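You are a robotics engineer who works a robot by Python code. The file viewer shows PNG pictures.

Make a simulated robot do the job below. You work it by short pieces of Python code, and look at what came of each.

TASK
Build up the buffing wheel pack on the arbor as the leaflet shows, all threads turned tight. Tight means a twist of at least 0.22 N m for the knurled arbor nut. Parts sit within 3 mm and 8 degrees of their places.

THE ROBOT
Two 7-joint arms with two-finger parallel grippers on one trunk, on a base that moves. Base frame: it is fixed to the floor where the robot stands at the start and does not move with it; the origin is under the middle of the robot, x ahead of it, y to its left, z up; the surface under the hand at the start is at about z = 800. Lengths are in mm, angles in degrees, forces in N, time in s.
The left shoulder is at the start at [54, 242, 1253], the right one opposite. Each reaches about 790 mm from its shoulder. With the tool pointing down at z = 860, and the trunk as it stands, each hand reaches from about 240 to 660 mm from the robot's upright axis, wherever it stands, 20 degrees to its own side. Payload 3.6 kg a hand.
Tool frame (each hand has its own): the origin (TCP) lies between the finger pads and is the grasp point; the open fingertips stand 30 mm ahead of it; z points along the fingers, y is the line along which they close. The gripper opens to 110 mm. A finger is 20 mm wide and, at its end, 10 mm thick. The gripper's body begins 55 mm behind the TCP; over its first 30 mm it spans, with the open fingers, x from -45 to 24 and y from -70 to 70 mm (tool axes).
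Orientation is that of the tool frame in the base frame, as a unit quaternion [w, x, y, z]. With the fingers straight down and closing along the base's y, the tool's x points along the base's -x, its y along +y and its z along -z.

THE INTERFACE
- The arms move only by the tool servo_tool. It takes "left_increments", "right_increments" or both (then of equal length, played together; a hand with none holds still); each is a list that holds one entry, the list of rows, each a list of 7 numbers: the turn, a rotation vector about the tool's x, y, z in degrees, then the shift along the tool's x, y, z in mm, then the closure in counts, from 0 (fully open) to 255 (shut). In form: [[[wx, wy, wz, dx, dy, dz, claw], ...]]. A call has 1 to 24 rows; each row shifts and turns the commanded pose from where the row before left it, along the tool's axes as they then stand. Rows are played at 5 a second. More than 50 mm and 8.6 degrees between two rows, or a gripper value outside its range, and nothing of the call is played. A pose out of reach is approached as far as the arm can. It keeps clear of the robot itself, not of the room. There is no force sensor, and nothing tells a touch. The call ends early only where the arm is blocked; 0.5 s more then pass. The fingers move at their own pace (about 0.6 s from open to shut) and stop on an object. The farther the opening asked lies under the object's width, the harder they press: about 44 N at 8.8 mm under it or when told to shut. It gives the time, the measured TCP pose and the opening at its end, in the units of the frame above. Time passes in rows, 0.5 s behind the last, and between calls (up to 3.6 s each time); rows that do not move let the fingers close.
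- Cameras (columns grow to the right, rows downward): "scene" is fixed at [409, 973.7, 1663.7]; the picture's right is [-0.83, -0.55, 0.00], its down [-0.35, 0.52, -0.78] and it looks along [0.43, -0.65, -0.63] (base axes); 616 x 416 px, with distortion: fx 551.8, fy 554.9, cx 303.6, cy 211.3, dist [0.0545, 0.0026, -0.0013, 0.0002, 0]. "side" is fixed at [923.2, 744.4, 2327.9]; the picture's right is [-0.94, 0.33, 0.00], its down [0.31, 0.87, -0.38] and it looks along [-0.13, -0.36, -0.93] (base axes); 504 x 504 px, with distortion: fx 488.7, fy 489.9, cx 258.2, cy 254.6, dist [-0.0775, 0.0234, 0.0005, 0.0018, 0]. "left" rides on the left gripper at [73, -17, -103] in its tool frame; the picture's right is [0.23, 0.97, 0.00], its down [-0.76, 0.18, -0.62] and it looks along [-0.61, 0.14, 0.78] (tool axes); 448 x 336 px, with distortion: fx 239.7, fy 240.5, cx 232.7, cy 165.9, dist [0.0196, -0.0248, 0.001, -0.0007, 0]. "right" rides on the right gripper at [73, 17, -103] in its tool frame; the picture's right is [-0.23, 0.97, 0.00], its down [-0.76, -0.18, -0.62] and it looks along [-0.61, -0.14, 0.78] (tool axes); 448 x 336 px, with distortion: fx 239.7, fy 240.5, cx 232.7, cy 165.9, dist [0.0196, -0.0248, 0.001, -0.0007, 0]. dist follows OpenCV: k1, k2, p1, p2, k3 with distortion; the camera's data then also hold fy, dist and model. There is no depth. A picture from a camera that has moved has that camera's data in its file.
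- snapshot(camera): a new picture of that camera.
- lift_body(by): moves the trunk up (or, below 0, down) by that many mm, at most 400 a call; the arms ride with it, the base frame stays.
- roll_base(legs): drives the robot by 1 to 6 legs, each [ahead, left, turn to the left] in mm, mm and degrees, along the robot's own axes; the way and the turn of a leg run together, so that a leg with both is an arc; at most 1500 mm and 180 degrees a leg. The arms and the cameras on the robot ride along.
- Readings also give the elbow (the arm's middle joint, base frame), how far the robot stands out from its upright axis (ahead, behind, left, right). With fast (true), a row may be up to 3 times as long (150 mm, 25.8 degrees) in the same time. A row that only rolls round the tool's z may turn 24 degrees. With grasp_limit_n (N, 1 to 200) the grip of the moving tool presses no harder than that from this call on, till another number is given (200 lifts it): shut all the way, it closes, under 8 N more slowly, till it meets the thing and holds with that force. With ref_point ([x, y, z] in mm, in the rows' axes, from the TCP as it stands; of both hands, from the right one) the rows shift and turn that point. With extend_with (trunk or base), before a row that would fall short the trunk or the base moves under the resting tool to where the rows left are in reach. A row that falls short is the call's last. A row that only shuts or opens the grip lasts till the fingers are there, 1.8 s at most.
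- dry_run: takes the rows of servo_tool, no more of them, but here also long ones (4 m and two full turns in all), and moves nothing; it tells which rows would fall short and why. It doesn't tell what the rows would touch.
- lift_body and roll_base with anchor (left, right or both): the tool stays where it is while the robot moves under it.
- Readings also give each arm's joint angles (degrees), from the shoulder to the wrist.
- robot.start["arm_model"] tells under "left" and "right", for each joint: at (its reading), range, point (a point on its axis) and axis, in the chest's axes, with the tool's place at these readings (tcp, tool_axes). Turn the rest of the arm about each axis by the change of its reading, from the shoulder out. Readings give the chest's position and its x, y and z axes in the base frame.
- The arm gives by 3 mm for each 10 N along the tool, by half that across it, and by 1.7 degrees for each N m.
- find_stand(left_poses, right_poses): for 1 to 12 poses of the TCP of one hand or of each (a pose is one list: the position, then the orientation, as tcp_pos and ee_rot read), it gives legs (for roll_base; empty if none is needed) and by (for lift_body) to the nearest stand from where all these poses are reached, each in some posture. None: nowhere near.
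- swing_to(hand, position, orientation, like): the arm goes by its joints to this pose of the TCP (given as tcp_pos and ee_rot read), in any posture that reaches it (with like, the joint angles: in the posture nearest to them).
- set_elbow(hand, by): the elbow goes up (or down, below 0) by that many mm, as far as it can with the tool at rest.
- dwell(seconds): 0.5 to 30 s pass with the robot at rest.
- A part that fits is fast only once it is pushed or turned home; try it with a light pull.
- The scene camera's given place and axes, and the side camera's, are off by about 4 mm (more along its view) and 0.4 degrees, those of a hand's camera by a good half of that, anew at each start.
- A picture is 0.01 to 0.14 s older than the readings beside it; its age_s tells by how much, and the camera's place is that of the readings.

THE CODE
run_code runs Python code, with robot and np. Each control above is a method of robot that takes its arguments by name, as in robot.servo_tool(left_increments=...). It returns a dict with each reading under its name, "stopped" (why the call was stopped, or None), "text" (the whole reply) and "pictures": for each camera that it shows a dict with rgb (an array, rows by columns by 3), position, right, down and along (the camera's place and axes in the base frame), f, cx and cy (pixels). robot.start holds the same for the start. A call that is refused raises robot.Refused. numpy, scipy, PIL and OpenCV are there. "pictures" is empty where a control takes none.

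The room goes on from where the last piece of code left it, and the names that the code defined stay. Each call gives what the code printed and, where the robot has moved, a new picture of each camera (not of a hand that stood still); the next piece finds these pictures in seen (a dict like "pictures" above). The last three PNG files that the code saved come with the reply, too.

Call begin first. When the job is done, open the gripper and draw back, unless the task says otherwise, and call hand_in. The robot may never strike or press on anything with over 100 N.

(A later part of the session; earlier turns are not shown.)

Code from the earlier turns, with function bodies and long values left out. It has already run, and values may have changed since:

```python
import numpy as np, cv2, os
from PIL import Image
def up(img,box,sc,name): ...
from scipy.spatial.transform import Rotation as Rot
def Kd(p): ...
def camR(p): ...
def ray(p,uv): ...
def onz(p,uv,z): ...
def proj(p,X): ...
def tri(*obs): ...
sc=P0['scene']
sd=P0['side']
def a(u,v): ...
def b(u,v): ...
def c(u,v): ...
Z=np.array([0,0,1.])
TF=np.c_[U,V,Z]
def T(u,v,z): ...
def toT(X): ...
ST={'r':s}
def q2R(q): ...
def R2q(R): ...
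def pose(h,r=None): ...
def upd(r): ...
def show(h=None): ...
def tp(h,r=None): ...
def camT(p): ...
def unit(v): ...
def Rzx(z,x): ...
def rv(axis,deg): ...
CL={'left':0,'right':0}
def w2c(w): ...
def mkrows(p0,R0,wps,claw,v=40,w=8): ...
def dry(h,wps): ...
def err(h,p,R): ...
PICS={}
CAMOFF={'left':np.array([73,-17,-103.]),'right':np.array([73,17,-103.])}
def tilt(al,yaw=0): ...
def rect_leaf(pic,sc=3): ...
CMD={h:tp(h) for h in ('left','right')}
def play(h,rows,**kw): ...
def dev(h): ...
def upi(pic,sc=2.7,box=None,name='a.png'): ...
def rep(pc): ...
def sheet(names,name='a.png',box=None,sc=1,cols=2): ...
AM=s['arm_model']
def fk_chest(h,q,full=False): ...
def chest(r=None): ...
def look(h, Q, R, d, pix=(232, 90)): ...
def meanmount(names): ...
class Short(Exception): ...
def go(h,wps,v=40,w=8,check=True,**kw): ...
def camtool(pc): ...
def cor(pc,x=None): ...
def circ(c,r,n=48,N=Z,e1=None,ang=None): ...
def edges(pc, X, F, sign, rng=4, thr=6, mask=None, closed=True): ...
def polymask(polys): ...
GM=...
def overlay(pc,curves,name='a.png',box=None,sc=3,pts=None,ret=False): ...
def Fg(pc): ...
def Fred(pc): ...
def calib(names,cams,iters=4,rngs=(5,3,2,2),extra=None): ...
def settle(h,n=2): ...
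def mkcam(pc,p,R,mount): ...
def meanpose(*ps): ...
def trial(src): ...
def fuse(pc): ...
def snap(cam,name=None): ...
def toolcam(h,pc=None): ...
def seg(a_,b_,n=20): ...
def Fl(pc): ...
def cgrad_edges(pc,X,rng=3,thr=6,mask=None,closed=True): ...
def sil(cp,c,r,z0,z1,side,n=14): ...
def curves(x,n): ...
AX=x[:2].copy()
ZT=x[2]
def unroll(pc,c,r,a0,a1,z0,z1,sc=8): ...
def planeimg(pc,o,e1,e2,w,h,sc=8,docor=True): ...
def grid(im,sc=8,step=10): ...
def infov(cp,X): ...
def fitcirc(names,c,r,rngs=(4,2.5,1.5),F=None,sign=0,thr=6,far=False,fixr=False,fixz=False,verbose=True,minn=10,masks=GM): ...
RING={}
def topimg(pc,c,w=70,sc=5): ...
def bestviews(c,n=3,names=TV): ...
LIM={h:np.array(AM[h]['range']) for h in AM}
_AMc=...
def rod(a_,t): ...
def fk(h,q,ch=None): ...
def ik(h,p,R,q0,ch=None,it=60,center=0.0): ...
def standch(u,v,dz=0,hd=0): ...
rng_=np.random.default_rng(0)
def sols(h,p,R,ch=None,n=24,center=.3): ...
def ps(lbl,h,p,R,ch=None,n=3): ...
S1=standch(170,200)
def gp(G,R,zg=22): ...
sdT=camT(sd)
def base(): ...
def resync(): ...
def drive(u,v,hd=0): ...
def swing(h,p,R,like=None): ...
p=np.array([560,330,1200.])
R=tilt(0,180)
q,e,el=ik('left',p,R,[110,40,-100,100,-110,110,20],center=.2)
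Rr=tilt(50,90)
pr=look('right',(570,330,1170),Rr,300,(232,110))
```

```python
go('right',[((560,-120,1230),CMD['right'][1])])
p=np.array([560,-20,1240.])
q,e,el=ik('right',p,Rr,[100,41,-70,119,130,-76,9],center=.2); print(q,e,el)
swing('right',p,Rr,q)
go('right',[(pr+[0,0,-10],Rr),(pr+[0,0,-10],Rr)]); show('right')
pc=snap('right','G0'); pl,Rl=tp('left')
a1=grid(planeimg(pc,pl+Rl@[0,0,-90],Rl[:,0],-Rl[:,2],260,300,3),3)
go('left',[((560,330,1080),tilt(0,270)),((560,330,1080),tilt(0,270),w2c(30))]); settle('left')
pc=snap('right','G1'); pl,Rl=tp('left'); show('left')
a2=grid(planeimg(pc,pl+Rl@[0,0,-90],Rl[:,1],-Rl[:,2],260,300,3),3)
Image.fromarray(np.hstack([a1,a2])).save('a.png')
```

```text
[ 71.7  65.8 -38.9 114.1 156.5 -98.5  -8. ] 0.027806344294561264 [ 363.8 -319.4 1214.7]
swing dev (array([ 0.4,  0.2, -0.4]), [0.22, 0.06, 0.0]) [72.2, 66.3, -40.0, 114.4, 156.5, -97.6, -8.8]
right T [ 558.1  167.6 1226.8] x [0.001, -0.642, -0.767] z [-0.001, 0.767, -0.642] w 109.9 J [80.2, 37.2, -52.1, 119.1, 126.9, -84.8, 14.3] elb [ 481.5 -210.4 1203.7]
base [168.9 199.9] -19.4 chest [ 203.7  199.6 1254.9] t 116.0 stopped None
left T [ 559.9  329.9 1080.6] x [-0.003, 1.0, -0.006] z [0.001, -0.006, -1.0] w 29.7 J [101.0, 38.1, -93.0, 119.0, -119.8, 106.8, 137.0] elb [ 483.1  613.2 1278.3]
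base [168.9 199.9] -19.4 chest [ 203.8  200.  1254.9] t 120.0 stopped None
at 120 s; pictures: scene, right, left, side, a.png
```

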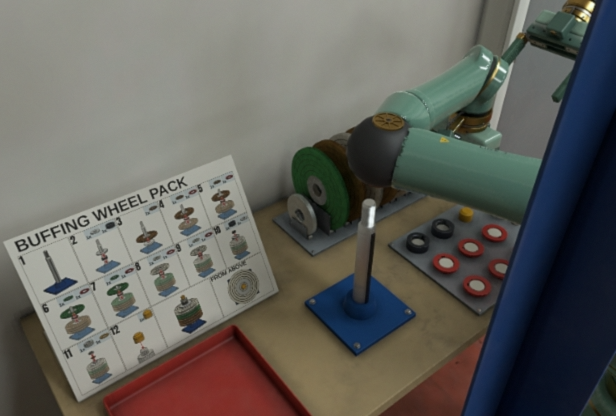

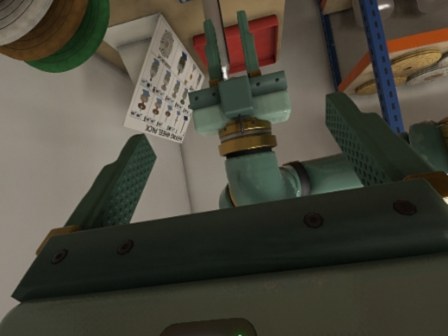

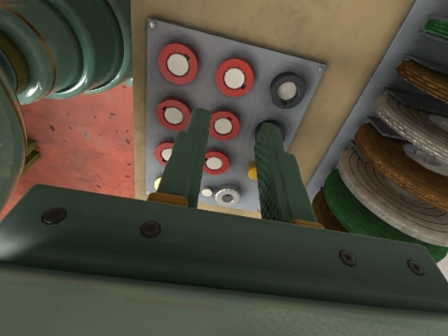

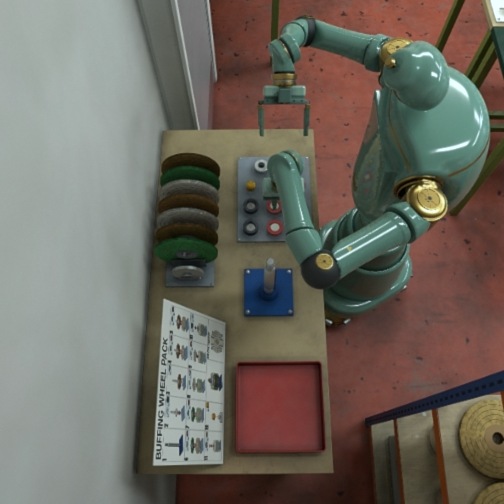

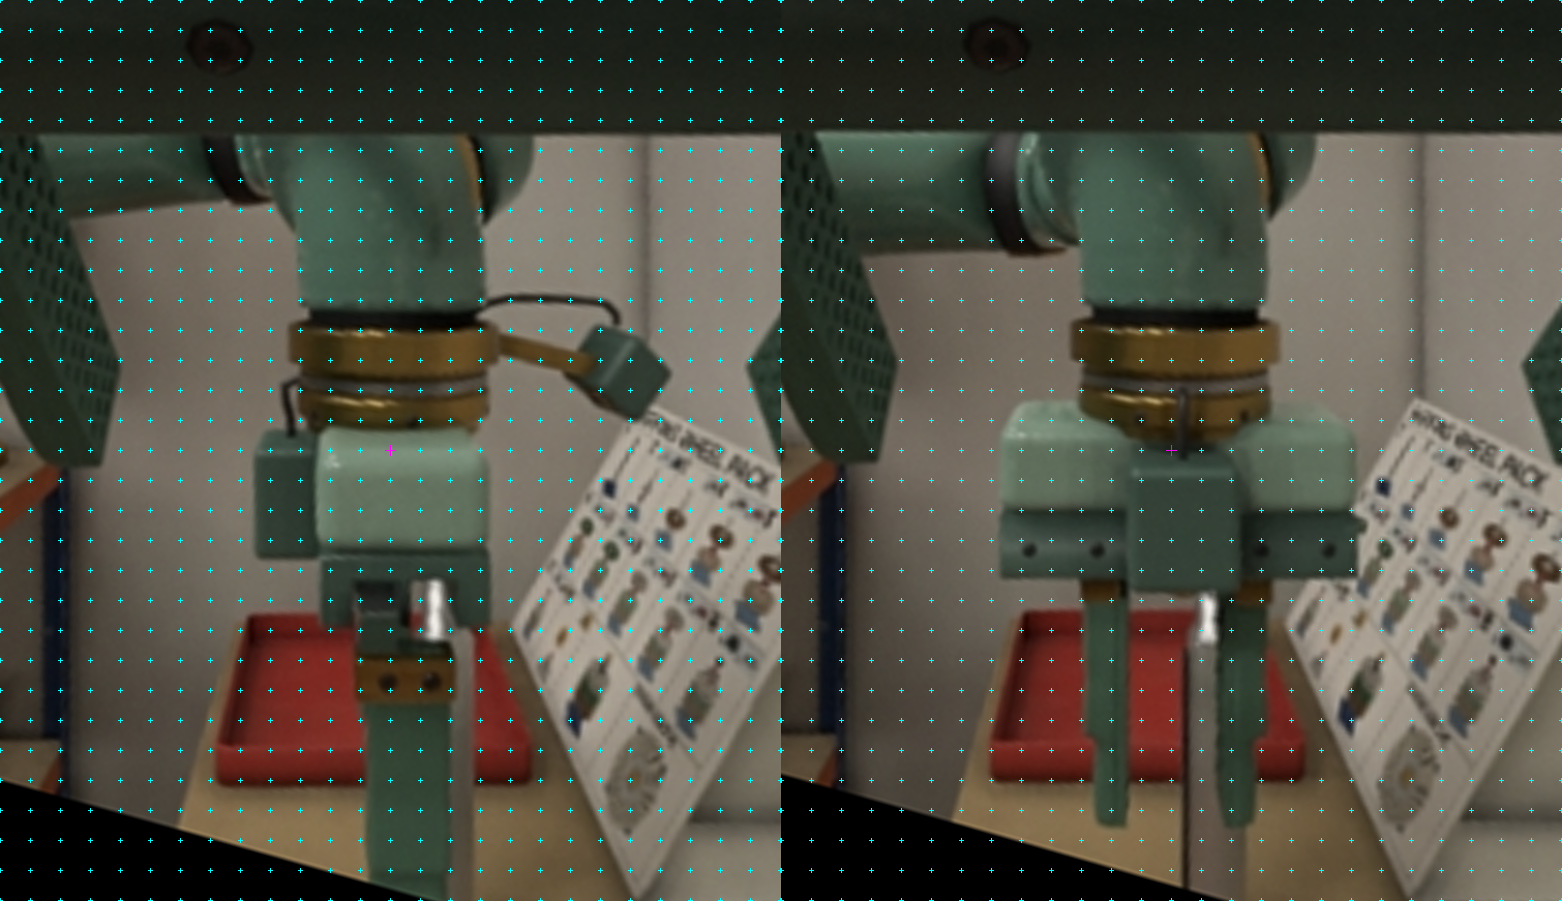

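```python
def boxpts(x0,x1,y0,y1,z0,z1,st=8):
    g=[np.linspace(a_,b_,max(2,int(np.ceil((b_-a_)/st))+1)) for a_,b_ in((x0,x1),(y0,y1),(z0,z1))]
    P=np.stack(np.meshgrid(*g,indexing='ij'),-1); m=np.ones(P.shape[:3],bool); m[1:-1,1:-1,1:-1]=False; return P[m]
def gripts(h,w):
    sy=CAMOFF[h][1]; fing=[];body=[boxpts(-24,24,-56,56,-104,-55),boxpts(-45,-24,-19,19,-96,-55),boxpts(60,94,sy-16,sy+16,-134,-100),boxpts(30,78,sy-8,sy+8,-143,-115)]
    for sg in(-1,1):
        f=np.vstack([boxpts(-10,10,w/2,w/2+10,0,30,5),boxpts(-10,10,w/2,w/2+14,-45,0,7)]); f[:,1]*=sg; fing.append(f)
        f=boxpts(-12,12,w/2,w/2+16,-62,-45); f[:,1]*=sg; body.append(f)
    return np.vstack(fing),np.vstack(body)
def sd_cyl(c,r,z0,z1,ax=2):
    o=[i for i in range(3) if i!=ax]
    def f(P):
        a_=np.linalg.norm(P[:,o]-np.array(c),axis=1)-r; b_=np.abs(P[:,ax]-(z0+z1)/2)-(z1-z0)/2
        return np.minimum(np.maximum(a_,b_),0)+np.hypot(np.maximum(a_,0),np.maximum(b_,0))
    return f
def sd_box(lo,hi):
    lo=np.array(lo,float);hi=np.array(hi,float)
    def f(P):
        d=np.abs(P-(lo+hi)/2)-(hi-lo)/2; return np.minimum(d.max(1),0)+np.linalg.norm(np.maximum(d,0),axis=1)
    return f
def sd_leaf(P): return np.max([608-P[:,1],(P-[732,0,806])@[-.866,0,.5],P[:,2]-1068],axis=0)
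OBS={'table':sd_box([413,-135,760],[990,1060,800]),'wall':sd_box([995,-2000,0],[1200,2000,3000]),'plate':sd_box([447,-5,800],[698,328,806]),
'shaft':sd_cyl(AX,16,800,1034),'thread':sd_cyl(AX,11.5,800,1080),'key':sd_box([AX[0]-19.5,AX[1]-4,800],[AX[0],AX[1]+4,1020]),'stand':sd_box([AX[0]-81,AX[1]-81,800],[AX[0]+81,AX[1]+81,818]),'boss':sd_cyl(AX,34,800,837),
'leaflet':sd_leaf,'redtray':sd_box([432,738,800],[695,1010,835]),'post':sd_box([-800,860,0],[150,1500,2200]),'rackplate':sd_box([772,20,800],[936,495,807])}
for k_,x_ in RING.items(): OBS[k_]=sd_cyl(x_[:2],x_[3]+(2 if k_ in 'nc' else 0),800,x_[2]+(5 if k_ in 'nc' else 0))
for i in range(7): OBS['W%d'%i]=sd_cyl([856,906],100,412-53.3*i-9,412-53.3*i+9,ax=1)
OBS['F0']=sd_cyl([856,856],50,459,471,ax=1); OBS['F1']=sd_cyl([856,856],50,36,48,ax=1)
def sim(h,wps,w=None,ignore=(),held=None,q0=None,ch=None,start=None,verbose=True,v=25,wd=8,lim=25):
    p,R=start or CMD[h]; q=np.array(q0 if q0 is not None else ST['r'][h+'_joint angles'],float); ch=ch or chest()
    w0=110*(1-CL[h]/255) if w is None else w
    rows=mkrows(p,R,wps,w2c(w0),v,wd); best={}; emax=0; mm=999; j6=999; lo,hi=LIM[h].T; cache={}
    for i,row in enumerate(rows):
        p=p+R@np.array(row[3:6]); R=R@Rot.from_rotvec(np.radians(row[:3])).as_matrix()
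        q,e,el=ik(h,p,R,q,ch,4,.05); q,e,el=ik(h,p,R,q,ch,20); emax=max(emax,e); mm=min(mm,np.minimum(q-lo,hi-q).min()); j6=min(j6,abs(q[5]))
        ww=w if w is not None else round(110*(1-row[6]/255))
        if ww not in cache: cache[ww]=gripts(h,ww)
        fing,body=cache[ww]; _,_,P,A=fk(h,q,ch)
        parts={'fing':(p+fing@R.T,0),'body':(p+body@R.T,0),'wrist':(seg(p-R[:,2]*135,P[5],4),36),'wj':(P[5][None],48),'fore':(seg(P[5],P[3],10),50),'elbow':(P[3][None],70),'upper':(seg(P[1],P[3],8),62)}
        if held is not None: parts['held']=(p+held@R.T,0)
        for on,f in OBS.items():
            if on in ignore: continue
            for pn,(X,r_) in parts.items():
                if (pn,on) in ignore: continue
                d=f(X).min()-r_
                if d<best.get((pn,on),(1e9,))[0]: best[(pn,on)]=(d,i)
    out=sorted([(round(float(d),1),k_,i) for k_,(d,i) in best.items() if d<lim])
    if verbose: print(f'sim rows {len(rows)} err {emax:.1f} margin {mm:.0f} minJ6 {j6:.0f} q',np.round(q).astype(int),[f'{k_[0]}-{k_[1]}:{d}@{i}' for d,k_,i in out[:9]])
    return dict(q=q,err=emax,margin=mm,j6=j6,clear=out,end=(p,R))
def hold(h,w): CLn=w2c(w); play(h,[[0,0,0,0,0,0,CLn]]*2)
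go('right',[((520,20,1230),Rr)])
R=tilt(-30,170); p=look('left',RING['b1'][:3],R,175,(232,110)); print(p)
wps=[((560,330,1080),tilt(0,200),0),(p+[0,0,60],R),(p,R)]
sim('left',wps); go('left',wps); settle('left'); pa=snap('left','B1a')
p=look('left',RING['b2'][:3],R,175,(232,110)); sim('left',[(p,R)]); go('left',[(p,R)]); settle('left'); pb=snap('left','B2a')
def enh(im,g=.55): return (255*(im/255.)**g).astype(np.uint8)
Image.fromarray(np.hstack([grid(enh(topimg(pa,RING['b1'],70,10)),10),grid(enh(topimg(pb,RING['b2'],70,10)),10)])).save('a.png')
```

```text
[629.1 288.  874.3]
sim rows 19 err 1.2 margin 0 minJ6 69 q [  87   24 -123  107 -164   69   81] ['fing-b2:19.6@18']
sim rows 4 err 0.0 margin 0 minJ6 70 q [  86   10 -121   98 -160   73   82] ['fing-b1:15.4@3', 'fing-b2:16.6@0', 'fing-c:18.5@3']
at 127 s; pictures: scene, right, left, side, a.png
```

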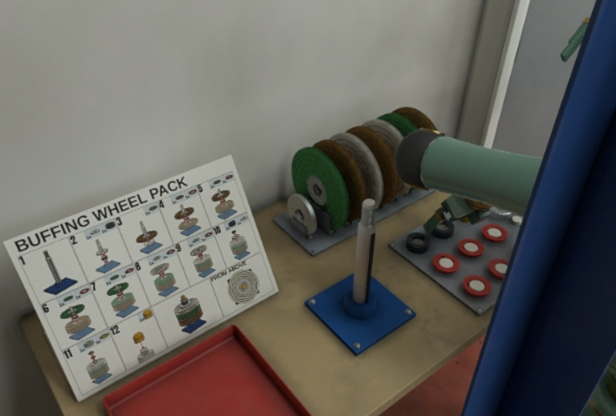

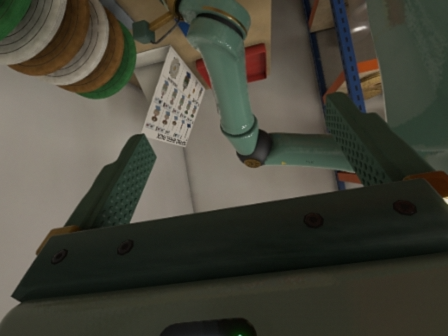

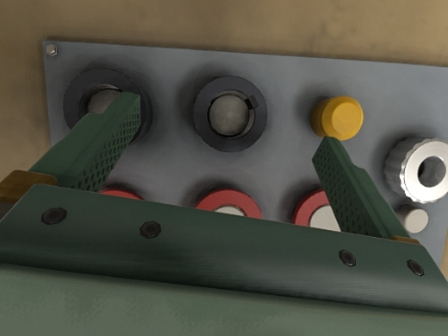

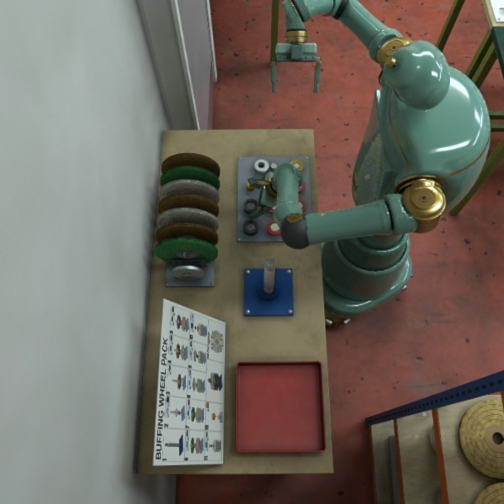

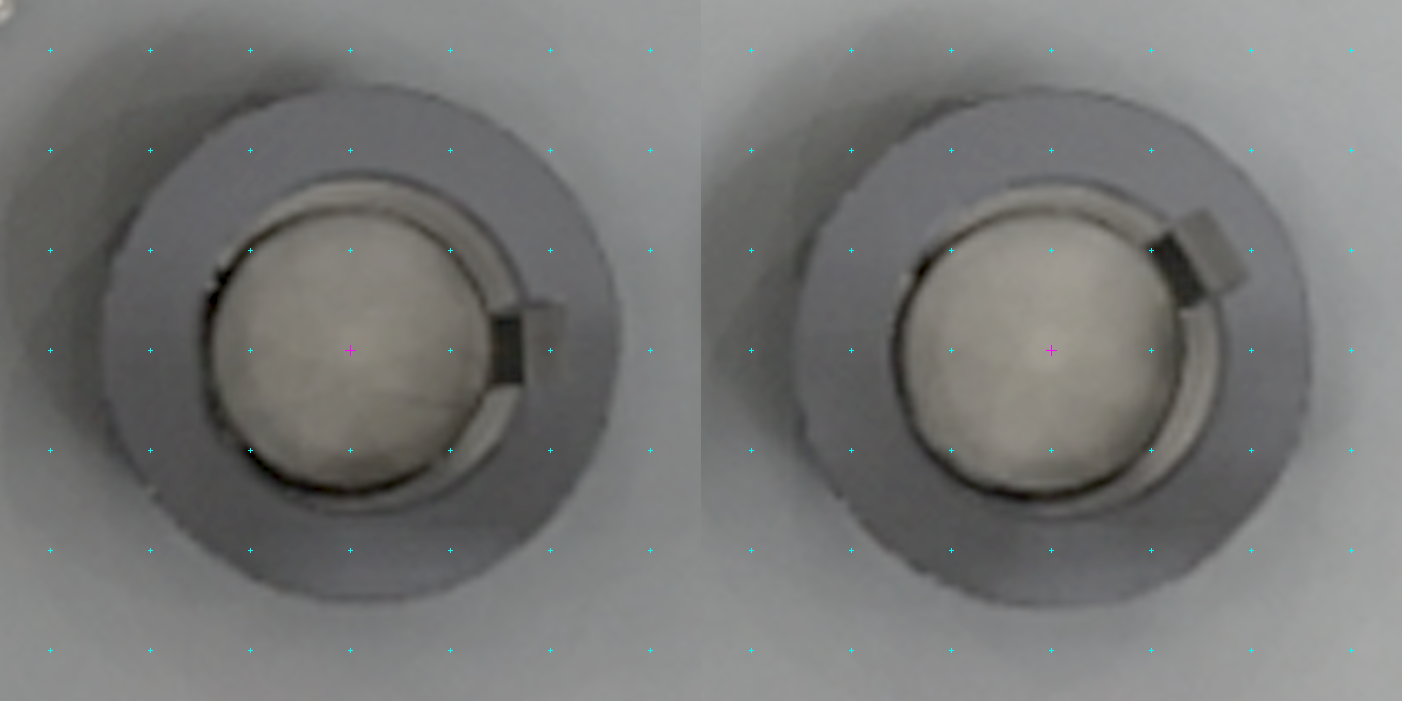

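```python
GT=np.array([-2.,0,22])
def tg(G,psi,al=50,g=GT):
    R=tilt(-al,psi+180); return (np.array(G,float)-R@g,R)
qa,e,el=ik('left',*tg([*AX,1110],-90),[70,70,-80,90,-70,80,-110],center=.1); print(qa,e,el)
sim('left',[tg([*AX,1020],-90),tg([*AX,850],-90)],w=54,start=tg([*AX,1110],-90),q0=qa)
for k_ in ('b1','b2','r1','r2','r4','r6'):
    G=RING[k_][:3]-[0,0,2 if k_[0]=='r' else 9]
    for psi in (-30,-45,-60,-75):
        print(k_,psi,end=' ')
        sim('left',[tg([G[0],min(G[1],300),1130],psi),tg(G+[0,0,100],psi),tg(G,psi)],w=66,start=tg([*AX,1130],-90),q0=qa,ignore=(k_,'plate',('fing','table'),('fing','thread')),lim=15)
```

```text
[  78.    77.6  -71.    97.3  -72.9   92.3 -103.1] 0.002587437959369804 [ 314.7  739.  1236.4]
sim rows 11 err 0.0 margin 44 minJ6 72 q [  52   62  -77   74  -65   72 -128] ['fing-boss:1.7@10', 'fing-key:7.5@3', 'fing-shaft:11.0@3', 'fing-thread:15.5@1', 'body-shaft:15.8@9', 'body-thread:20.3@7', 'fing-stand:20.7@10']
b1 -30 sim rows 23 err 131.5 margin 0 minJ6 55 q [  87   23 -139  110 -164   60  104] ['body-r1:13.3@22', 'fing-b2:13.3@22']
b1 -45 sim rows 23 err 0.1 margin 0 minJ6 32 q [  41   40  -75   98 -164   32   21] ['fing-r1:10.6@22']
b1 -60 sim rows 23 err 0.0 margin 24 minJ6 19 q [  53   41  -88   91 -118   19  -17] ['fore-key:3.0@20', 'fore-shaft:4.1@20', 'fing-r1:6.0@22', 'fore-thread:6.5@18']
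b1 -75 sim rows 23 err 0.0 margin 33 minJ6 36 q [ 51  39 -78  82 -86  36 -71] ['fore-shaft:-26.7@20', 'fore-thread:-25.0@18', 'fore-key:-22.9@20', 'fing-r1:7.2@22', 'wj-shaft:9.4@19', 'wj-thread:13.9@17']
b2 -30 sim rows 26 err 75.6 margin 0 minJ6 55 q [  97   -9 -147   99 -164   59  135] ['fing-b1:3.4@25', 'body-r1:13.0@25', 'body-r3:13.1@25']
b2 -45 sim rows 26 err 23.1 margin 0 minJ6 44 q [  32   24  -62   93 -164   44    7] ['fing-b1:7.4@25', 'fing-r3:10.5@25', 'body-r1:13.2@25']
b2 -60 sim rows 26 err 0.0 margin 21 minJ6 25 q [  53   30  -87   88 -140   25    2] ['fing-r3:5.9@25', 'body-b1:7.2@25', 'body-r1:13.0@25', 'fing-b1:14.0@25']
b2 -75 sim rows 26 err 0.0 margin 33 minJ6 30 q [ 55  28 -85  79 -95  30 -53] ['fing-r3:7.1@25', 'body-b1:7.2@25', 'fore-thread:9.4@21', 'fore-shaft:12.2@23']
r1 -30 sim rows 23 err 149.9 margin 0 minJ6 53 q [ 106  -23 -147  126 -164   79  161] ['fing-r3:11.3@22', 'body-r2:14.7@22']
r1 -45 sim rows 23 err 27.8 margin 0 minJ6 50 q [   2   29  -34  113 -164   50  -21] ['fing-r2:11.7@22']
r1 -60 sim rows 23 err 0.0 margin 6 minJ6 25 q [  39   48  -80  108 -150   25    3] ['fing-r2:7.1@22', 'fing-b1:13.8@22']
r1 -75 sim rows 23 err 0.0 margin 14 minJ6 23 q [  50   48  -88  101 -100   23  -47] ['fing-r2:8.1@22', 'fing-b1:11.9@22']
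r2 -30 sim rows 24 err 155.7 margin 0 minJ6 50 q [ 101  -23 -147  133 -164   96  161] ['fing-r4:11.3@23']
r2 -45 sim rows 24 err 152.0 margin 0 minJ6 51 q [ 105  -23 -147  138 -164   94  165] []
r2 -60 sim rows 24 err 90.4 margin 0 minJ6 34 q [  12   49  -59  120 -161   34   -6] ['fing-r1:12.0@23']
r2 -75 sim rows 24 err 26.4 margin 0 minJ6 21 q [  41   54  -88  115 -133   21  -19] ['fing-r1:10.1@23']
r4 -30 sim rows 27 err 116.6 margin 0 minJ6 53 q [  98  -23 -147  122 -164   92  148] ['fing-r2:6.8@26', 'fing-r6:11.4@26']
r4 -45 sim rows 27 err 184.8 margin 0 minJ6 54 q [ 102  -23 -147  127 -164   87  152] ['fing-r2:11.5@26']
r4 -60 sim rows 27 err 48.2 margin 0 minJ6 53 q [  -1   25  -43  117 -164   53  -30] ['fing-r3:12.1@26', 'body-r2:14.8@26']
r4 -75 sim rows 27 err 2.4 margin 0 minJ6 31 q [  40   41  -87  113 -153   31   -4] ['fing-r3:10.2@26', 'body-r2:14.8@26']
r6 -30 sim rows 30 err 122.7 margin 0 minJ6 54 q [  94  -23 -147  110 -164   88  135] ['fing-r4:6.6@29', 'fing-w:13.9@29']
r6 -45 sim rows 30 err 144.1 margin 0 minJ6 55 q [  98  -23 -147  115 -164   81  140] ['fing-r4:11.4@29']
r6 -60 sim rows 30 err 137.4 margin 0 minJ6 56 q [ 101  -23 -147  119 -164   73  141] ['fing-r5:12.1@29', 'body-r4:14.5@29']
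r6 -75 sim rows 30 err 2.5 margin 0 minJ6 39 q [  40   26  -87  106 -163   39    2] ['fing-r5:10.2@29', 'body-r4:14.5@29']
at 127 s; pictures: none, as the robot has not moved
```

```python
S2=standch(170,285)
ps('R tilt hi','right',*tg([*AX,1110],90),S2); ps('R tilt lo','right',*tg([*AX,850],90),S2)
ps('R pick r4','right',*tg(RING['r4'][:3],90),S2)
ps('R vert r4','right',*tg(RING['r4'][:3],90,0),S2)
for q,m,el in sols('right',*tg([*AX,1110],90),S2)[:2]:
    print('branch',np.round(q))
    sim('right',[tg([*AX,1020],90),tg([*AX,850],90)],w=54,start=tg([*AX,1110],90),q0=q,ch=S2)
    for k_ in ('b1','b2','r1','r2','r5','r6'):
        G=RING[k_][:3]-[0,0,2 if k_[0]=='r' else 9]
        for psi in (90,):
            print(k_,psi,end=' ')
            sim('right',[tg([G[0],min(G[1],300),1130],psi),tg(G+[0,0,100],psi),tg(G,psi)],w=66,start=tg([*AX,1130],90),q0=q,ch=S2,ignore=(k_,'plate',('fing','table'),('fing','thread')),lim=15)
```

```text
R tilt hi
     [ 93   1 -88  84 -97  49 -23] m 24 elb [ 532   69 1242]
     [ 120   -6 -121   84  -24   20  -53] m 17 elb [ 506  102 1366]
     [ 112   -3 -111   84  138  -26  161] m 11 elb [ 520   85 1332]
R tilt lo
     [  59   -6  -89   58 -101   38  -53] m 17 elb [ 469  105 1073]
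     [ 61  -6 -92  58 102 -35 146] m 17 elb [ 475  105 1080]
     [  74   -9 -115   58  -56   20  -60] m 14 elb [ 499  119 1131]
R pick r4
     [ 46  52 -87 109 -96  32 -66] m 35 elb [ 362 -184 1089]
     [ 39  51 -79 109  98 -37 132] m 35 elb [ 346 -183 1074]
     [  75   46 -125  109  -50    8  -87] m 22 elb [ 434 -165 1155]
R vert r4
     [  81   22 -119  112 -139   77  -12] m 25 elb [ 506  -53 1166]
     [  71   26 -107  112   84  -89 -150] m 22 elb [ 484  -70 1126]
     [  13    8  -39  112  131  149 -108] m 15 elb [285  19 947]
branch [ 96.   1. -91.  84. -93.  46. -23.]
sim rows 11 err 0.0 margin 17 minJ6 33 q [ 64  -6 -96  58 -91  33 -52] ['fing-boss:1.7@10', 'fing-key:7.5@3', 'fing-shaft:11.0@3', 'fing-thread:15.5@1', 'body-shaft:15.8@9', 'body-thread:20.3@7', 'fing-stand:20.7@10']
b1 90 sim rows 23 err 0.0 margin 27 minJ6 46 q [ 58  23 -85  67 -78  47 -88] ['body-b2:7.9@22', 'fing-r1:12.0@22']
b2 90 sim rows 26 err 0.0 margin 28 minJ6 48 q [ 57  33 -83  69 -73  52 -98] ['body-c:-1.2@25', 'fing-r3:12.2@25']
r1 90 sim rows 23 err 0.0 margin 26 minJ6 32 q [ 58  33 -94  90 -87  32 -66] ['fing-r2:11.9@22', 'fing-b1:14.0@22', 'body-r3:14.6@22']
r2 90 sim rows 24 err 0.0 margin 8 minJ6 20 q [  60   38 -106  106 -114   20  -31] ['fing-r1:11.9@23', 'body-r4:14.4@23']
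r5 90 sim rows 29 err 0.0 margin 25 minJ6 46 q [  53   53  -86   90  -68   46 -101] ['body-n:4.0@28', 'fing-r6:12.0@28']
r6 90 sim rows 30 err 0.0 margin 9 minJ6 33 q [ 50  62 -92 106 -70  33 -95] ['fing-r5:12.0@29']
branch [ 119.   -6. -120.   84.  -29.   21.  -50.]
sim rows 11 err 0.0 margin 13 minJ6 13 q [  76  -10 -118   58  -49   18  -64] ['fing-boss:1.7@10', 'fing-key:7.5@3', 'fing-shaft:11.0@3', 'fing-thread:15.5@1', 'body-shaft:15.8@9', 'body-thread:20.3@7', 'fing-stand:20.7@10']
b1 90 sim rows 23 err 0.0 margin 21 minJ6 23 q [  67   23 -101   67  -56   38  -93] ['body-b2:7.9@22', 'fing-r1:12.0@22']
b2 90 sim rows 26 err 0.0 margin 22 minJ6 23 q [  66   33  -98   69  -56   45 -103] ['body-c:-1.2@25', 'fing-r3:12.2@25']
r1 90 sim rows 23 err 0.0 margin 22 minJ6 14 q [  70   30 -112   90  -63   20  -74] ['fing-r2:11.9@22', 'fing-b1:14.0@22', 'body-r3:14.6@22']
r2 90 sim rows 24 err 0.0 margin 3 minJ6 1 q [  82   27 -135  106  -52   -8  -63] ['fing-r1:11.9@23', 'body-r4:14.4@23']
r5 90 sim rows 29 err 0.0 margin 22 minJ6 21 q [  63   53 -100   90  -55   40 -106] ['body-n:4.0@28', 'fing-r6:12.0@28']
r6 90 sim rows 30 err 0.0 margin 9 minJ6 16 q [  60   61 -106  106  -59   28 -100] ['fing-r5:12.0@29']
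at 127 s; pictures: none, as the robot has not moved
```

```python
R=tilt(-30,170)
wps=[((620,250,1000),R),((560,380,1200),tilt(0,150)),((520,560,1220),tilt(0,60))]
sim('left',wps); go('left',wps)
drive(170,285); show()
p,R=tg([540,60,1230],90)
q,e,el=ik('right',p,R,[100,50,-90,110,-80,50,-60],center=.1); print(q,e,el)
swing('right',p,R,q)
Re=tilt(40,-65); pe=look('left',[*AX,1020],Re,260,(232,100)); print(pe)
ps('eye','left',pe,Re)
```

```text
sim rows 28 err 0.0 margin 5 minJ6 74 q [ 143   75 -114  119 -116  132 -124] []
base [167.7 284.6   0.1] None
left T [ 520.1  647.6 1219.1] x [-0.498, -0.867, 0.004] z [-0.002, -0.004, -1.0] w 110.1 J [149.6, 73.6, -120.7, 118.6, -112.9, 128.4, -122.4] elb [ 297.3  818.  1337.2]
right T [ 521.6  107.1 1232.4] x [0.0, -0.643, -0.766] z [-0.002, 0.766, -0.643] w 109.9 J [69.4, 66.1, -37.9, 125.8, 150.3, -89.5, -3.2] elb [ 362.4 -234.9 1210.4]
base [167.7 284.6] -19.2 chest [ 204.5  285.8 1256.5] t 133.6 stopped None
[101.1  78.3 -74.5 116.7 -67.7  88.4 -74.6] 0.001120586092228858 [ 314.6 -255.5 1272.4]
swing dev (array([-0. , -0.6,  1.1]), [0.27, -0.05, -0.15]) [93.1, 77.7, -65.8, 116.7, -69.5, 89.5, -73.7]
[ 546.8  607.2 1105.4]
eye
     [ 87  93 -84 124 -83  67 119] m 20 elb [ 232  838 1258]
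     [ 22  99 -24 124 -72  57 117] m 20 elb [ 235  835 1300]
     [ -2  74  17 124 130 -87 -11] m 20 elb [ 238  827 1174]
at 138 s; pictures: scene, right, left, side
```

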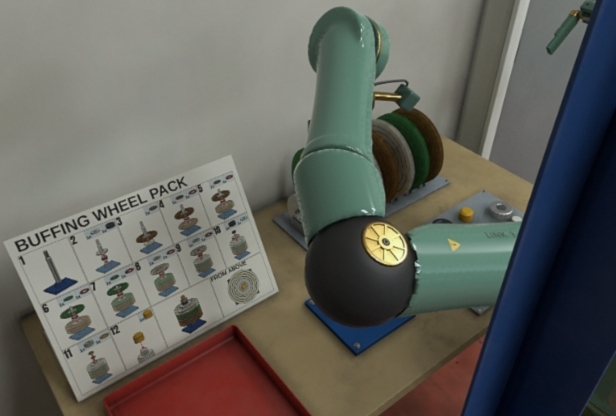

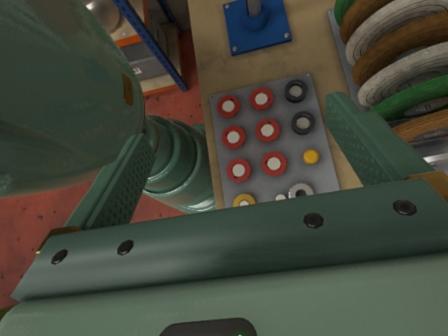

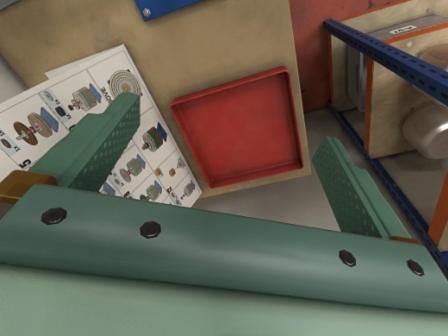

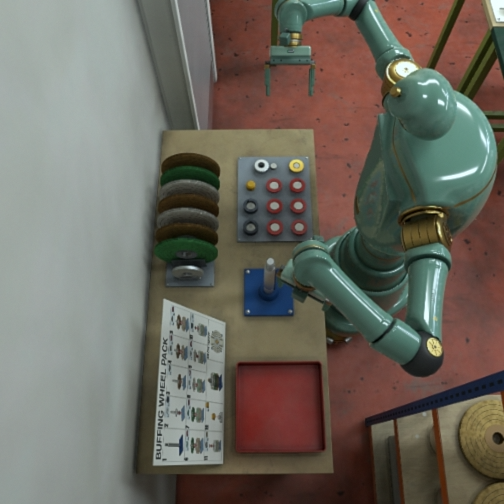

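```python
for yaw in (-50,-70,-90,-110):
    for al in (15,30):
        Re=tilt(al,yaw); pe=look('left',[*AX,1025],Re,250,(232,100)); print(yaw,al,pe,end=' ')
        o=sim('left',[((560,600,1230),tilt(0,170)),((560,600,1230),tilt(0,yaw)),(pe,Re)],lim=80)
R=tilt(-80,270); p=look('right',(572,284,815),R,230,(232,45)); print(p)
sim('right',[tg([572,200,1000],90),(p,R)])
```

```text
-50 15 [ 558.   551.7 1139.9] sim rows 37 err 0.0 margin 16 minJ6 101 q [ 103   71  -84  127 -113  101  156] ['fing-thread:61.9@36']
-50 30 [ 540.1  573.  1121.7] sim rows 37 err 0.0 margin 9 minJ6 76 q [  96   88  -84  135 -105   76  155] ['elbow-post:44.8@36', 'upper-post:52.8@36', 'fore-post:64.8@36', 'fing-thread:70.0@36']
-70 15 [ 574.   562.4 1139.9] sim rows 33 err 0.0 margin 24 minJ6 102 q [ 104   70  -86  120 -108  102  129] ['fing-thread:61.9@32']
-70 30 [ 564.4  588.5 1121.7] sim rows 34 err 0.0 margin 23 minJ6 82 q [ 97  83 -86 121 -94  82 122] ['fing-thread:70.0@33', 'elbow-post:70.8@33', 'upper-post:78.8@33']
-90 15 [ 592.6  567.  1139.9] sim rows 32 err 0.0 margin 24 minJ6 105 q [ 105   66  -89  111 -105  105  103] ['fing-thread:61.9@31']
-90 30 [ 592.6  594.8 1121.7] sim rows 32 err 0.0 margin 24 minJ6 94 q [ 98  74 -87 106 -91  94  92] ['fing-thread:70.0@31']
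-110 15 [ 611.7  565.  1139.9] sim rows 29 err 0.0 margin 24 minJ6 110 q [ 106   60  -92  103 -105  110   78] ['fing-thread:61.9@28']
-110 30 [ 621.2  591.1 1121.7] sim rows 29 err 0.0 margin 24 minJ6 108 q [100  63 -91  92 -93 108  64] ['fing-thread:70.0@28']
[566.1 159.2 809.2]
sim rows 20 err 0.0 margin 22 minJ6 44 q [  32   35  -63   63  -53   72 -144] ['body-table:-19.6@19', 'body-n:-13.1@19', 'body-r5:-10.9@19', 'fing-r6:-10.4@19', 'wrist-n:-10.1@19', 'wrist-plate:-9.3@19', 'fing-r4:-8.9@19', 'body-r6:-8.8@19', 'fore-table:-7.8@19']
at 138 s; pictures: none, as the robot has not moved
```

```python
def sideimg(pc,c,w=80,h=50,sc=6):
    cp=cor(pc); d=cp['position']-np.array(c[:3]); d[2]=0; d=unit(d); e1=np.cross(Z,d)
    return d,e1
def zprofile(c,r,names,zs):
    out=[]
    for nm in names:
        pc=PICS[nm]; cp=cor(pc); d=cp['position']-np.array(c[:3]); el=np.degrees(np.arctan2(d[2],np.hypot(d[0],d[1]))); a0=np.degrees(np.arctan2(d[1],d[0]))
        X=circ(c[:3],r,12)
        if not infov(cp,X): continue
        uv=proj(cp,X).round().astype(int)
        if (uv<0).any() or (uv[:,0]>447).any() or (uv[:,1]>335).any() or GM[cp['cam']][uv[:,1],uv[:,0]].any(): continue
        out.append((np.linalg.norm(d)/np.cos(np.radians(el))**2,nm,a0,el))
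    out.sort(); ims=[]
    for _,nm,a0,el in out[:2]:
        im=unroll(PICS[nm],c,r,a0-35*28/r*.8,a0+35*28/r*.8,zs[0],zs[1],10)[:,:270].copy(); im=enh(im,.7)
        for z in range(zs[0],zs[1],5): cv2.line(im,(0,int((zs[1]-z)*10)),(12,int((zs[1]-z)*10)),(0,255,255)); cv2.putText(im,str(z),(14,int((zs[1]-z)*10)+4),0,.4,(0,255,255))
        ims.append(im); print(nm,round(el))
    return np.vstack(ims)
allh=[n for n in PICS if PICS[n]['cam'] in('left','right') and not n.startswith('G')]
Image.fromarray(np.hstack([zprofile(RING[k_],RING[k_][3],allh,(795,840)) for k_ in ('r5','r3','w','b1','n')]+[zprofile([*AX,830],33,allh,(805,850))])).save('a.png')
```

```text
R14 43
R13 46
L12 51
R14 50
R0 62
R2 69
L12 35
L11 35
R14 33
arb0 76
L0 77
Traceback (most recent call last):
  File "code34", line 21, in <module>
    Image.fromarray(np.hstack([zprofile(RING[k_],RING[k_][3],allh,(795,840)) for k_ in ('r5','r3','w','b1','n')]+[zprofile([*AX,830],33,allh,(805,850))])).save('a.png')
                    ~~~~~~~~~^^^^^^^^^^^^^^^^^^^^^^^^^^^^^^^^^^^^^^^^^^^^^^^^^^^^^^^^^^^^^^^^^^^^^^^^^^^^^^^^^^^^^^^^^^^^^^^^^^^^^^^^^^^^^^^^^^^^^^^^^^^^
ValueError: all the input array dimensions except for the concatenation axis must match exactly, but along dimension 0, the array at index 0 has size 900 and the array at index 4 has size 450
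at 138 s; pictures: none, as the robot has not moved
```

```python
def hcat(ims):
    H=max(i.shape[0] for i in ims); return np.hstack([np.pad(i,((0,H-i.shape[0]),(0,0),(0,0))) for i in ims])
def vcat(ims):
    W=max(i.shape[1] for i in ims); return np.vstack([np.pad(i,((0,0),(0,W-i.shape[1]),(0,0))) for i in ims])
def save(im,name='a.png'): Image.fromarray(im).save(name)
save(hcat([zprofile(RING[k_],RING[k_][3],allh,(795,840)) for k_ in ('r5','r3','w','b1','n')]+[zprofile([*AX,830],33,allh,(805,850))]))
save(np.array(Image.fromarray(PICS['L12']['rgb'][:240]).resize((448*4,960),Image.LANCZOS)),'b.png')
```

```text
R14 43
R13 46
L12 51
R14 50
R0 62
R2 69
L12 35
L11 35
R14 33
arb0 76
L0 77
at 138 s; pictures: a.png, b.png
```

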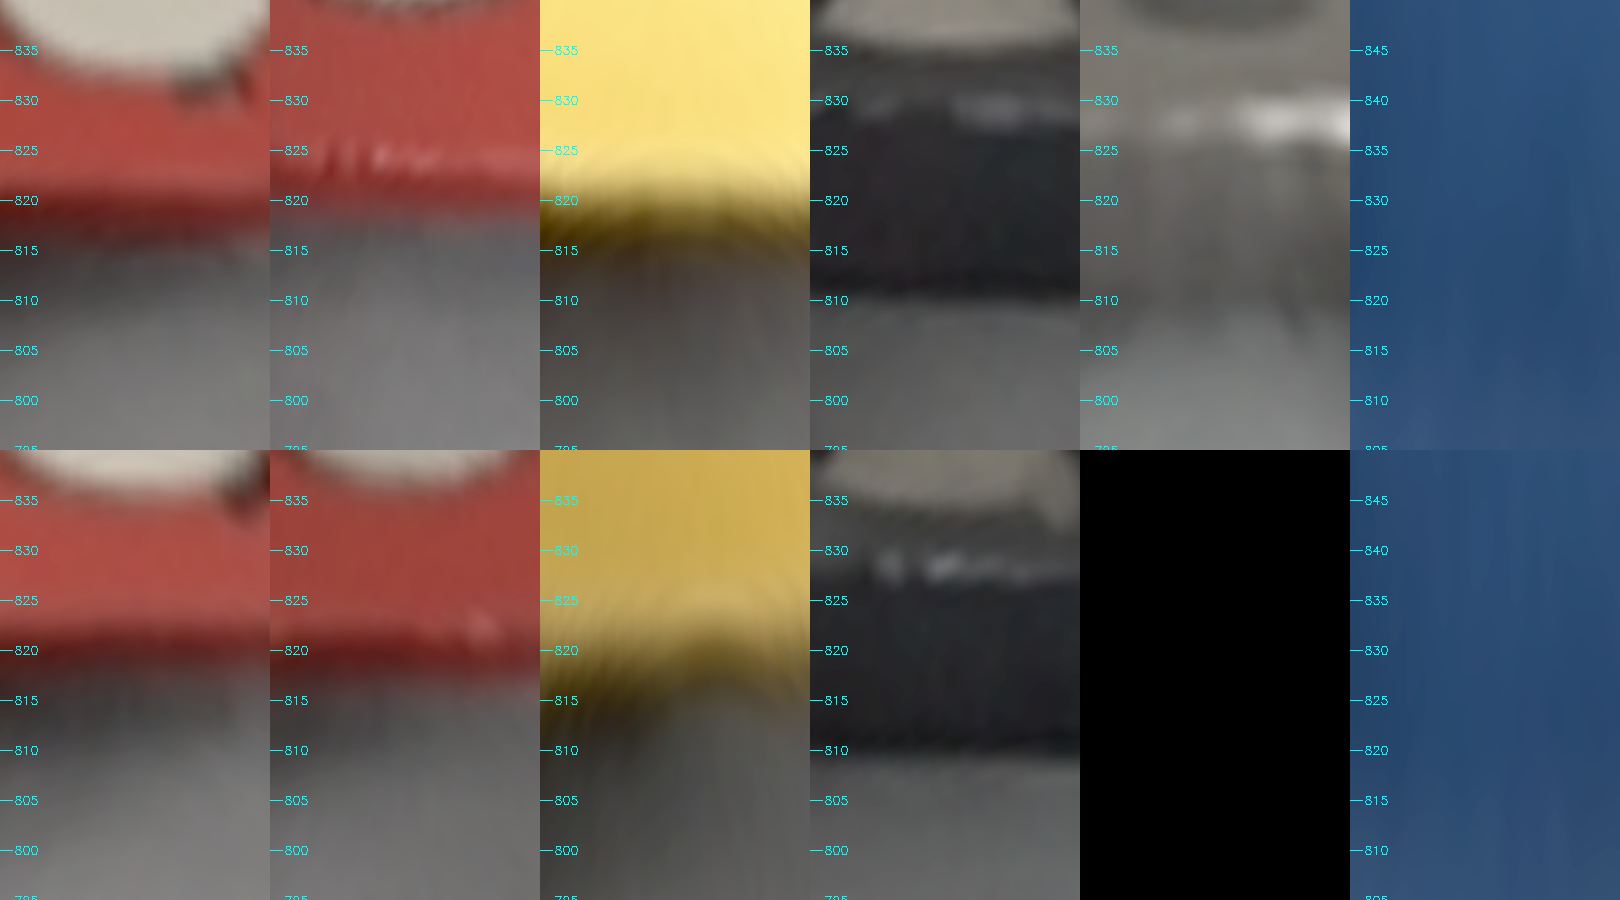

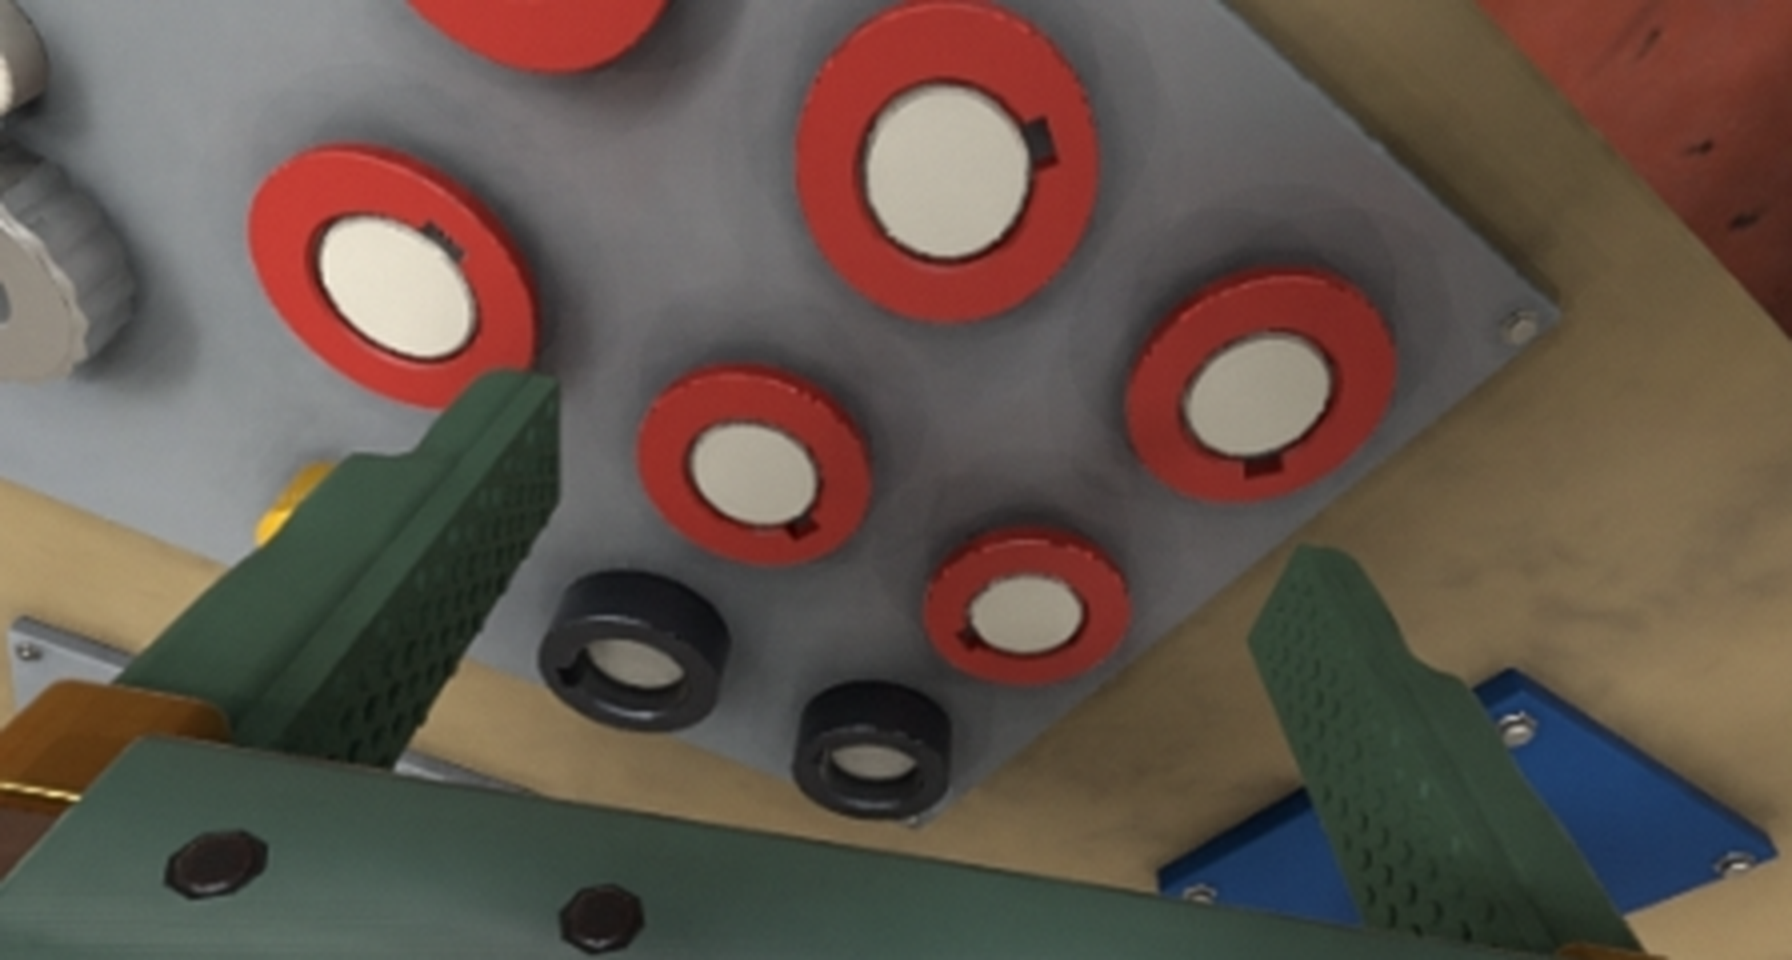

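```python
print(tri((cor(PICS['R0']),(232/3-.33,100/3-.33)),(cor(PICS['R1']),(364/3-.33,243/3-.33)),(cor(PICS['R2']),(113,50.5))))
RE=tilt(30,-90); PE=look('left',[*AX,1025],RE,255,(232,100))+[0,10,0]
wps=[((570,620,1230),tilt(0,170)),((580,620,1230),tilt(0,-90)),(PE,RE)]
sim('left',wps); go('left',wps); settle('left'); pe0=snap('left','E0'); show('left')
p2=PE+[0,25,-170]; sim('left',[(PE+[0,25,0],RE),(p2,RE)]); go('left',[(PE+[0,25,0],RE),(p2,RE)]); settle('left'); pe1=snap('left','E1'); show('left')
a1=overlay(cor(pe0),[circ([*AX,ZT],9.5),circ([*AX,1028],16)],box=(150,0,310,220),sc=4,ret=True)
a2=overlay(cor(pe1),[circ([*AX,835],16),circ([*AX,835],32),circ([*AX,814],34)],box=(130,0,330,220),sc=4,ret=True)
save(hcat([a1,enh(a2,.7)]))
```

```text
(array([444.2,  -7.3, 807.6]), [array([0.3, 0.3]), array([0.1, 0.1]), array([-0.4, -0.5])])
sim rows 32 err 0.0 margin 24 minJ6 96 q [ 98  75 -88 105 -91  96  89] []
left T [ 593.2  607.9 1124.7] x [-0.002, 0.867, -0.499] z [0.002, -0.499, -0.867] w 110.1 J [97.1, 75.3, -86.3, 105.2, -91.3, 96.1, 89.8] elb [ 330.3  821.9 1262.1]
base [167.7 284.3] -19.2 chest [ 202.7  283.5 1257.7] t 146.0 stopped None
sim rows 8 err 0.0 margin 42 minJ6 72 q [ 76  73 -91  96 -87  72  82] []
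left T [593.5 633.8 957.1] x [0.001, 0.868, -0.496] z [0.004, -0.496, -0.868] w 110.1 J [78.9, 72.9, -94.9, 96.4, -85.9, 71.3, 81.8] elb [ 335.2  814.5 1224.2]
base [167.7 284.3] -19.2 chest [ 202.5  284.8 1259.7] t 148.8 stopped None
at 149 s; pictures: scene, left, side, a.png
```

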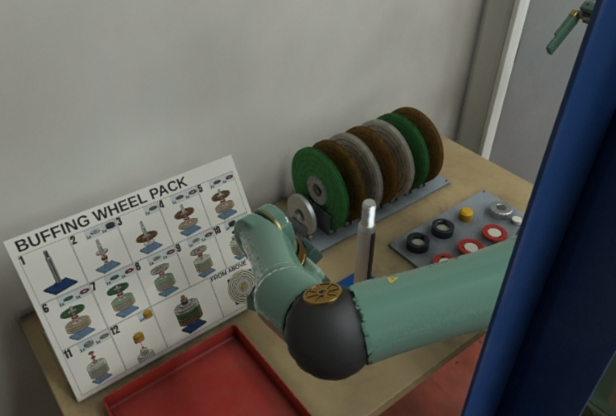

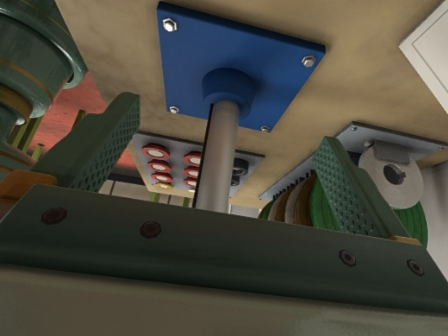

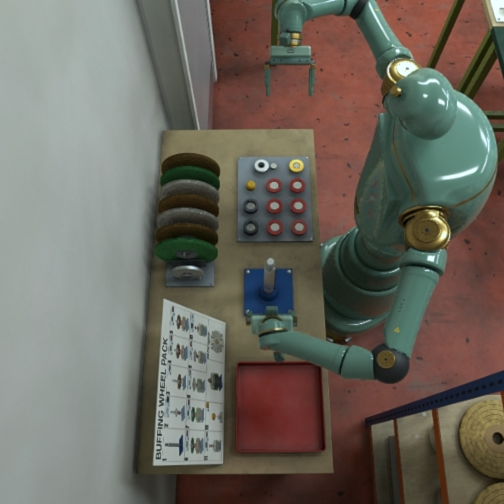

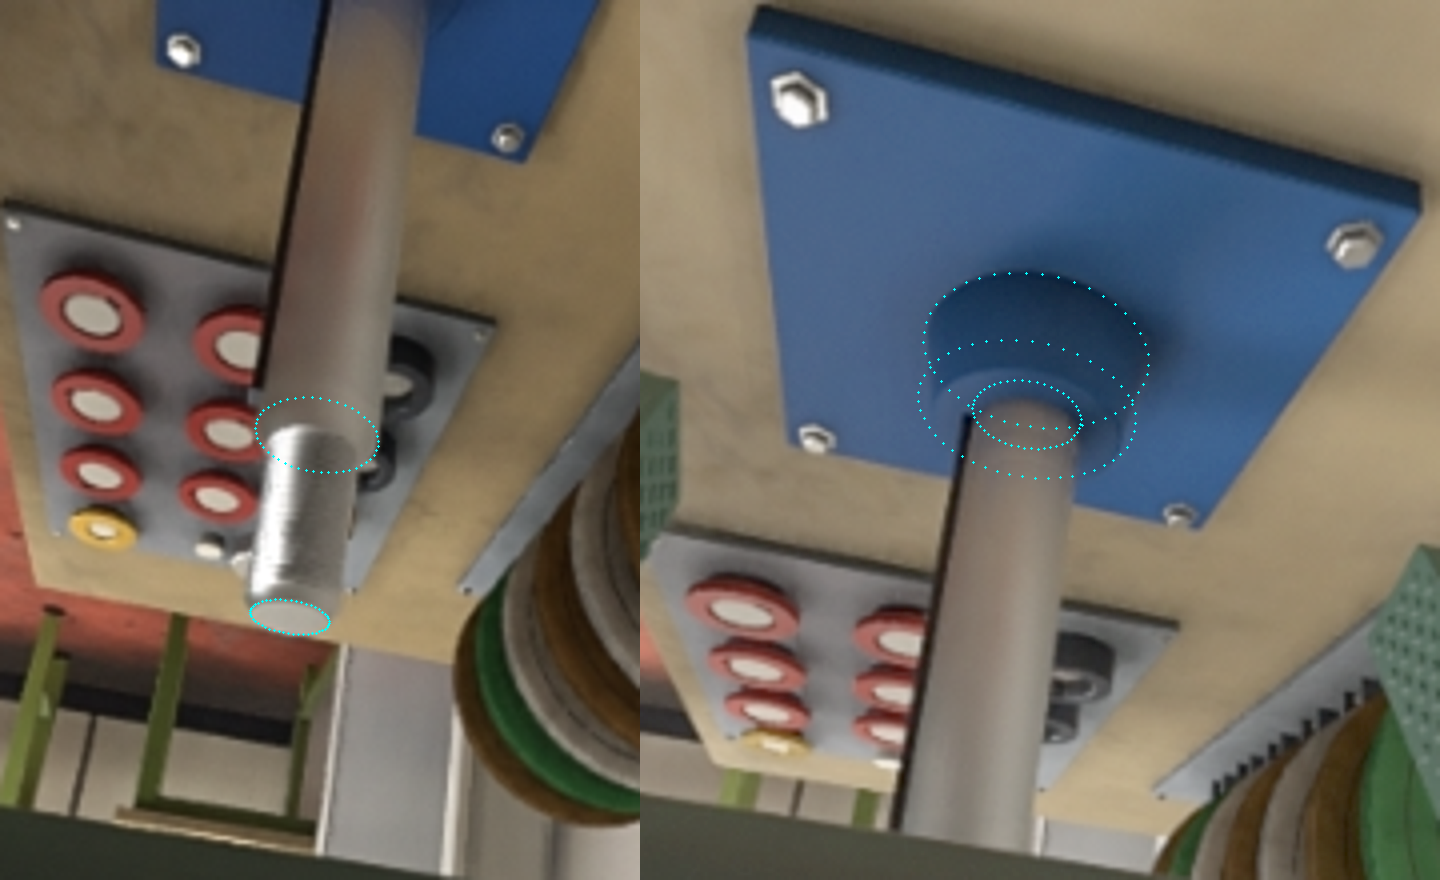

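```python
OBS.update({'table':sd_box([413,-135,760],[990,1060,804]),'plate':sd_box([444,-8,800],[700,330,808]),'boss':sd_cyl(AX,33,800,840),'rackplate':sd_box([772,20,800],[936,495,809])})
go('left',[(PE+[0,25,0],RE),(PE,RE)])
def fix(h,gain=.8,name=None):
    pc=snap(h,name); p,R=CMD[h]; pm,Rm=pc['tf']; w_=Rot.from_matrix(Rm@R.T).as_rotvec()
    CMD[h]=(p+gain*(pm-p),Rot.from_rotvec(gain*w_).as_matrix()@R); return pc
def goto(h,p,R,n=1,**kw):
    go(h,[(p,R),(p,R)],**kw)
    for i in range(n): fix(h); go(h,[(p,R),(p,R)],check=False)
def chk(h,wps,minc=3,**kw):
    o=sim(h,wps,**kw)
    if o['clear'] and o['clear'][0][0]<minc: raise Short('clearance %s'%(o['clear'][:3],))
    return o
def vg(c,yaw,z): return (np.array([c[0],c[1],z],float),tilt(0,yaw))
c=RING['b1']
wps=[tg([600,200,1050],90),vg(c,315,950)+(w2c(66),),vg(c,315,880)]
chk('right',wps); go('right',wps); goto('right',*vg(c,315,880))
pc=snap('right'); show('right'); print(dev('right'))
sim('right',[vg(c,315,841),vg(c,225,841)],ignore=('b1',))
overlay(cor(pc),[circ(c[:3],26)],box=(100,0,380,220),sc=3)
```

```text
sim rows 22 err 0.0 margin 25 minJ6 57 q [  85    3 -112   68 -114   78  -89] ['fing-b1:23.4@21']
right T [654.  284.3 880.7] x [-0.706, 0.709, -0.004] z [0.001, -0.004, -1.0] w 65.7 J [85.9, 2.4, -114.0, 68.4, -111.3, 75.7, -88.1] elb [ 529.5   55.  1197. ]
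base [167.7 284.3] -19.2 chest [ 203.6  284.4 1260.1] t 155.3 stopped None
(array([-1.1, -0.6,  0.7]), [-0.25, -0.06, -0.12])
sim rows 14 err 0.0 margin 24 minJ6 73 q [  76    2 -105   62 -123   80   -3] ['fing-plate:3.0@1', 'fing-table:7.0@1', 'fing-r1:10.9@5', 'body-W2:21.4@13', 'fing-b2:24.3@13', 'body-W1:24.9@12']
at 155 s; pictures: scene, right, left, side, a.png
```

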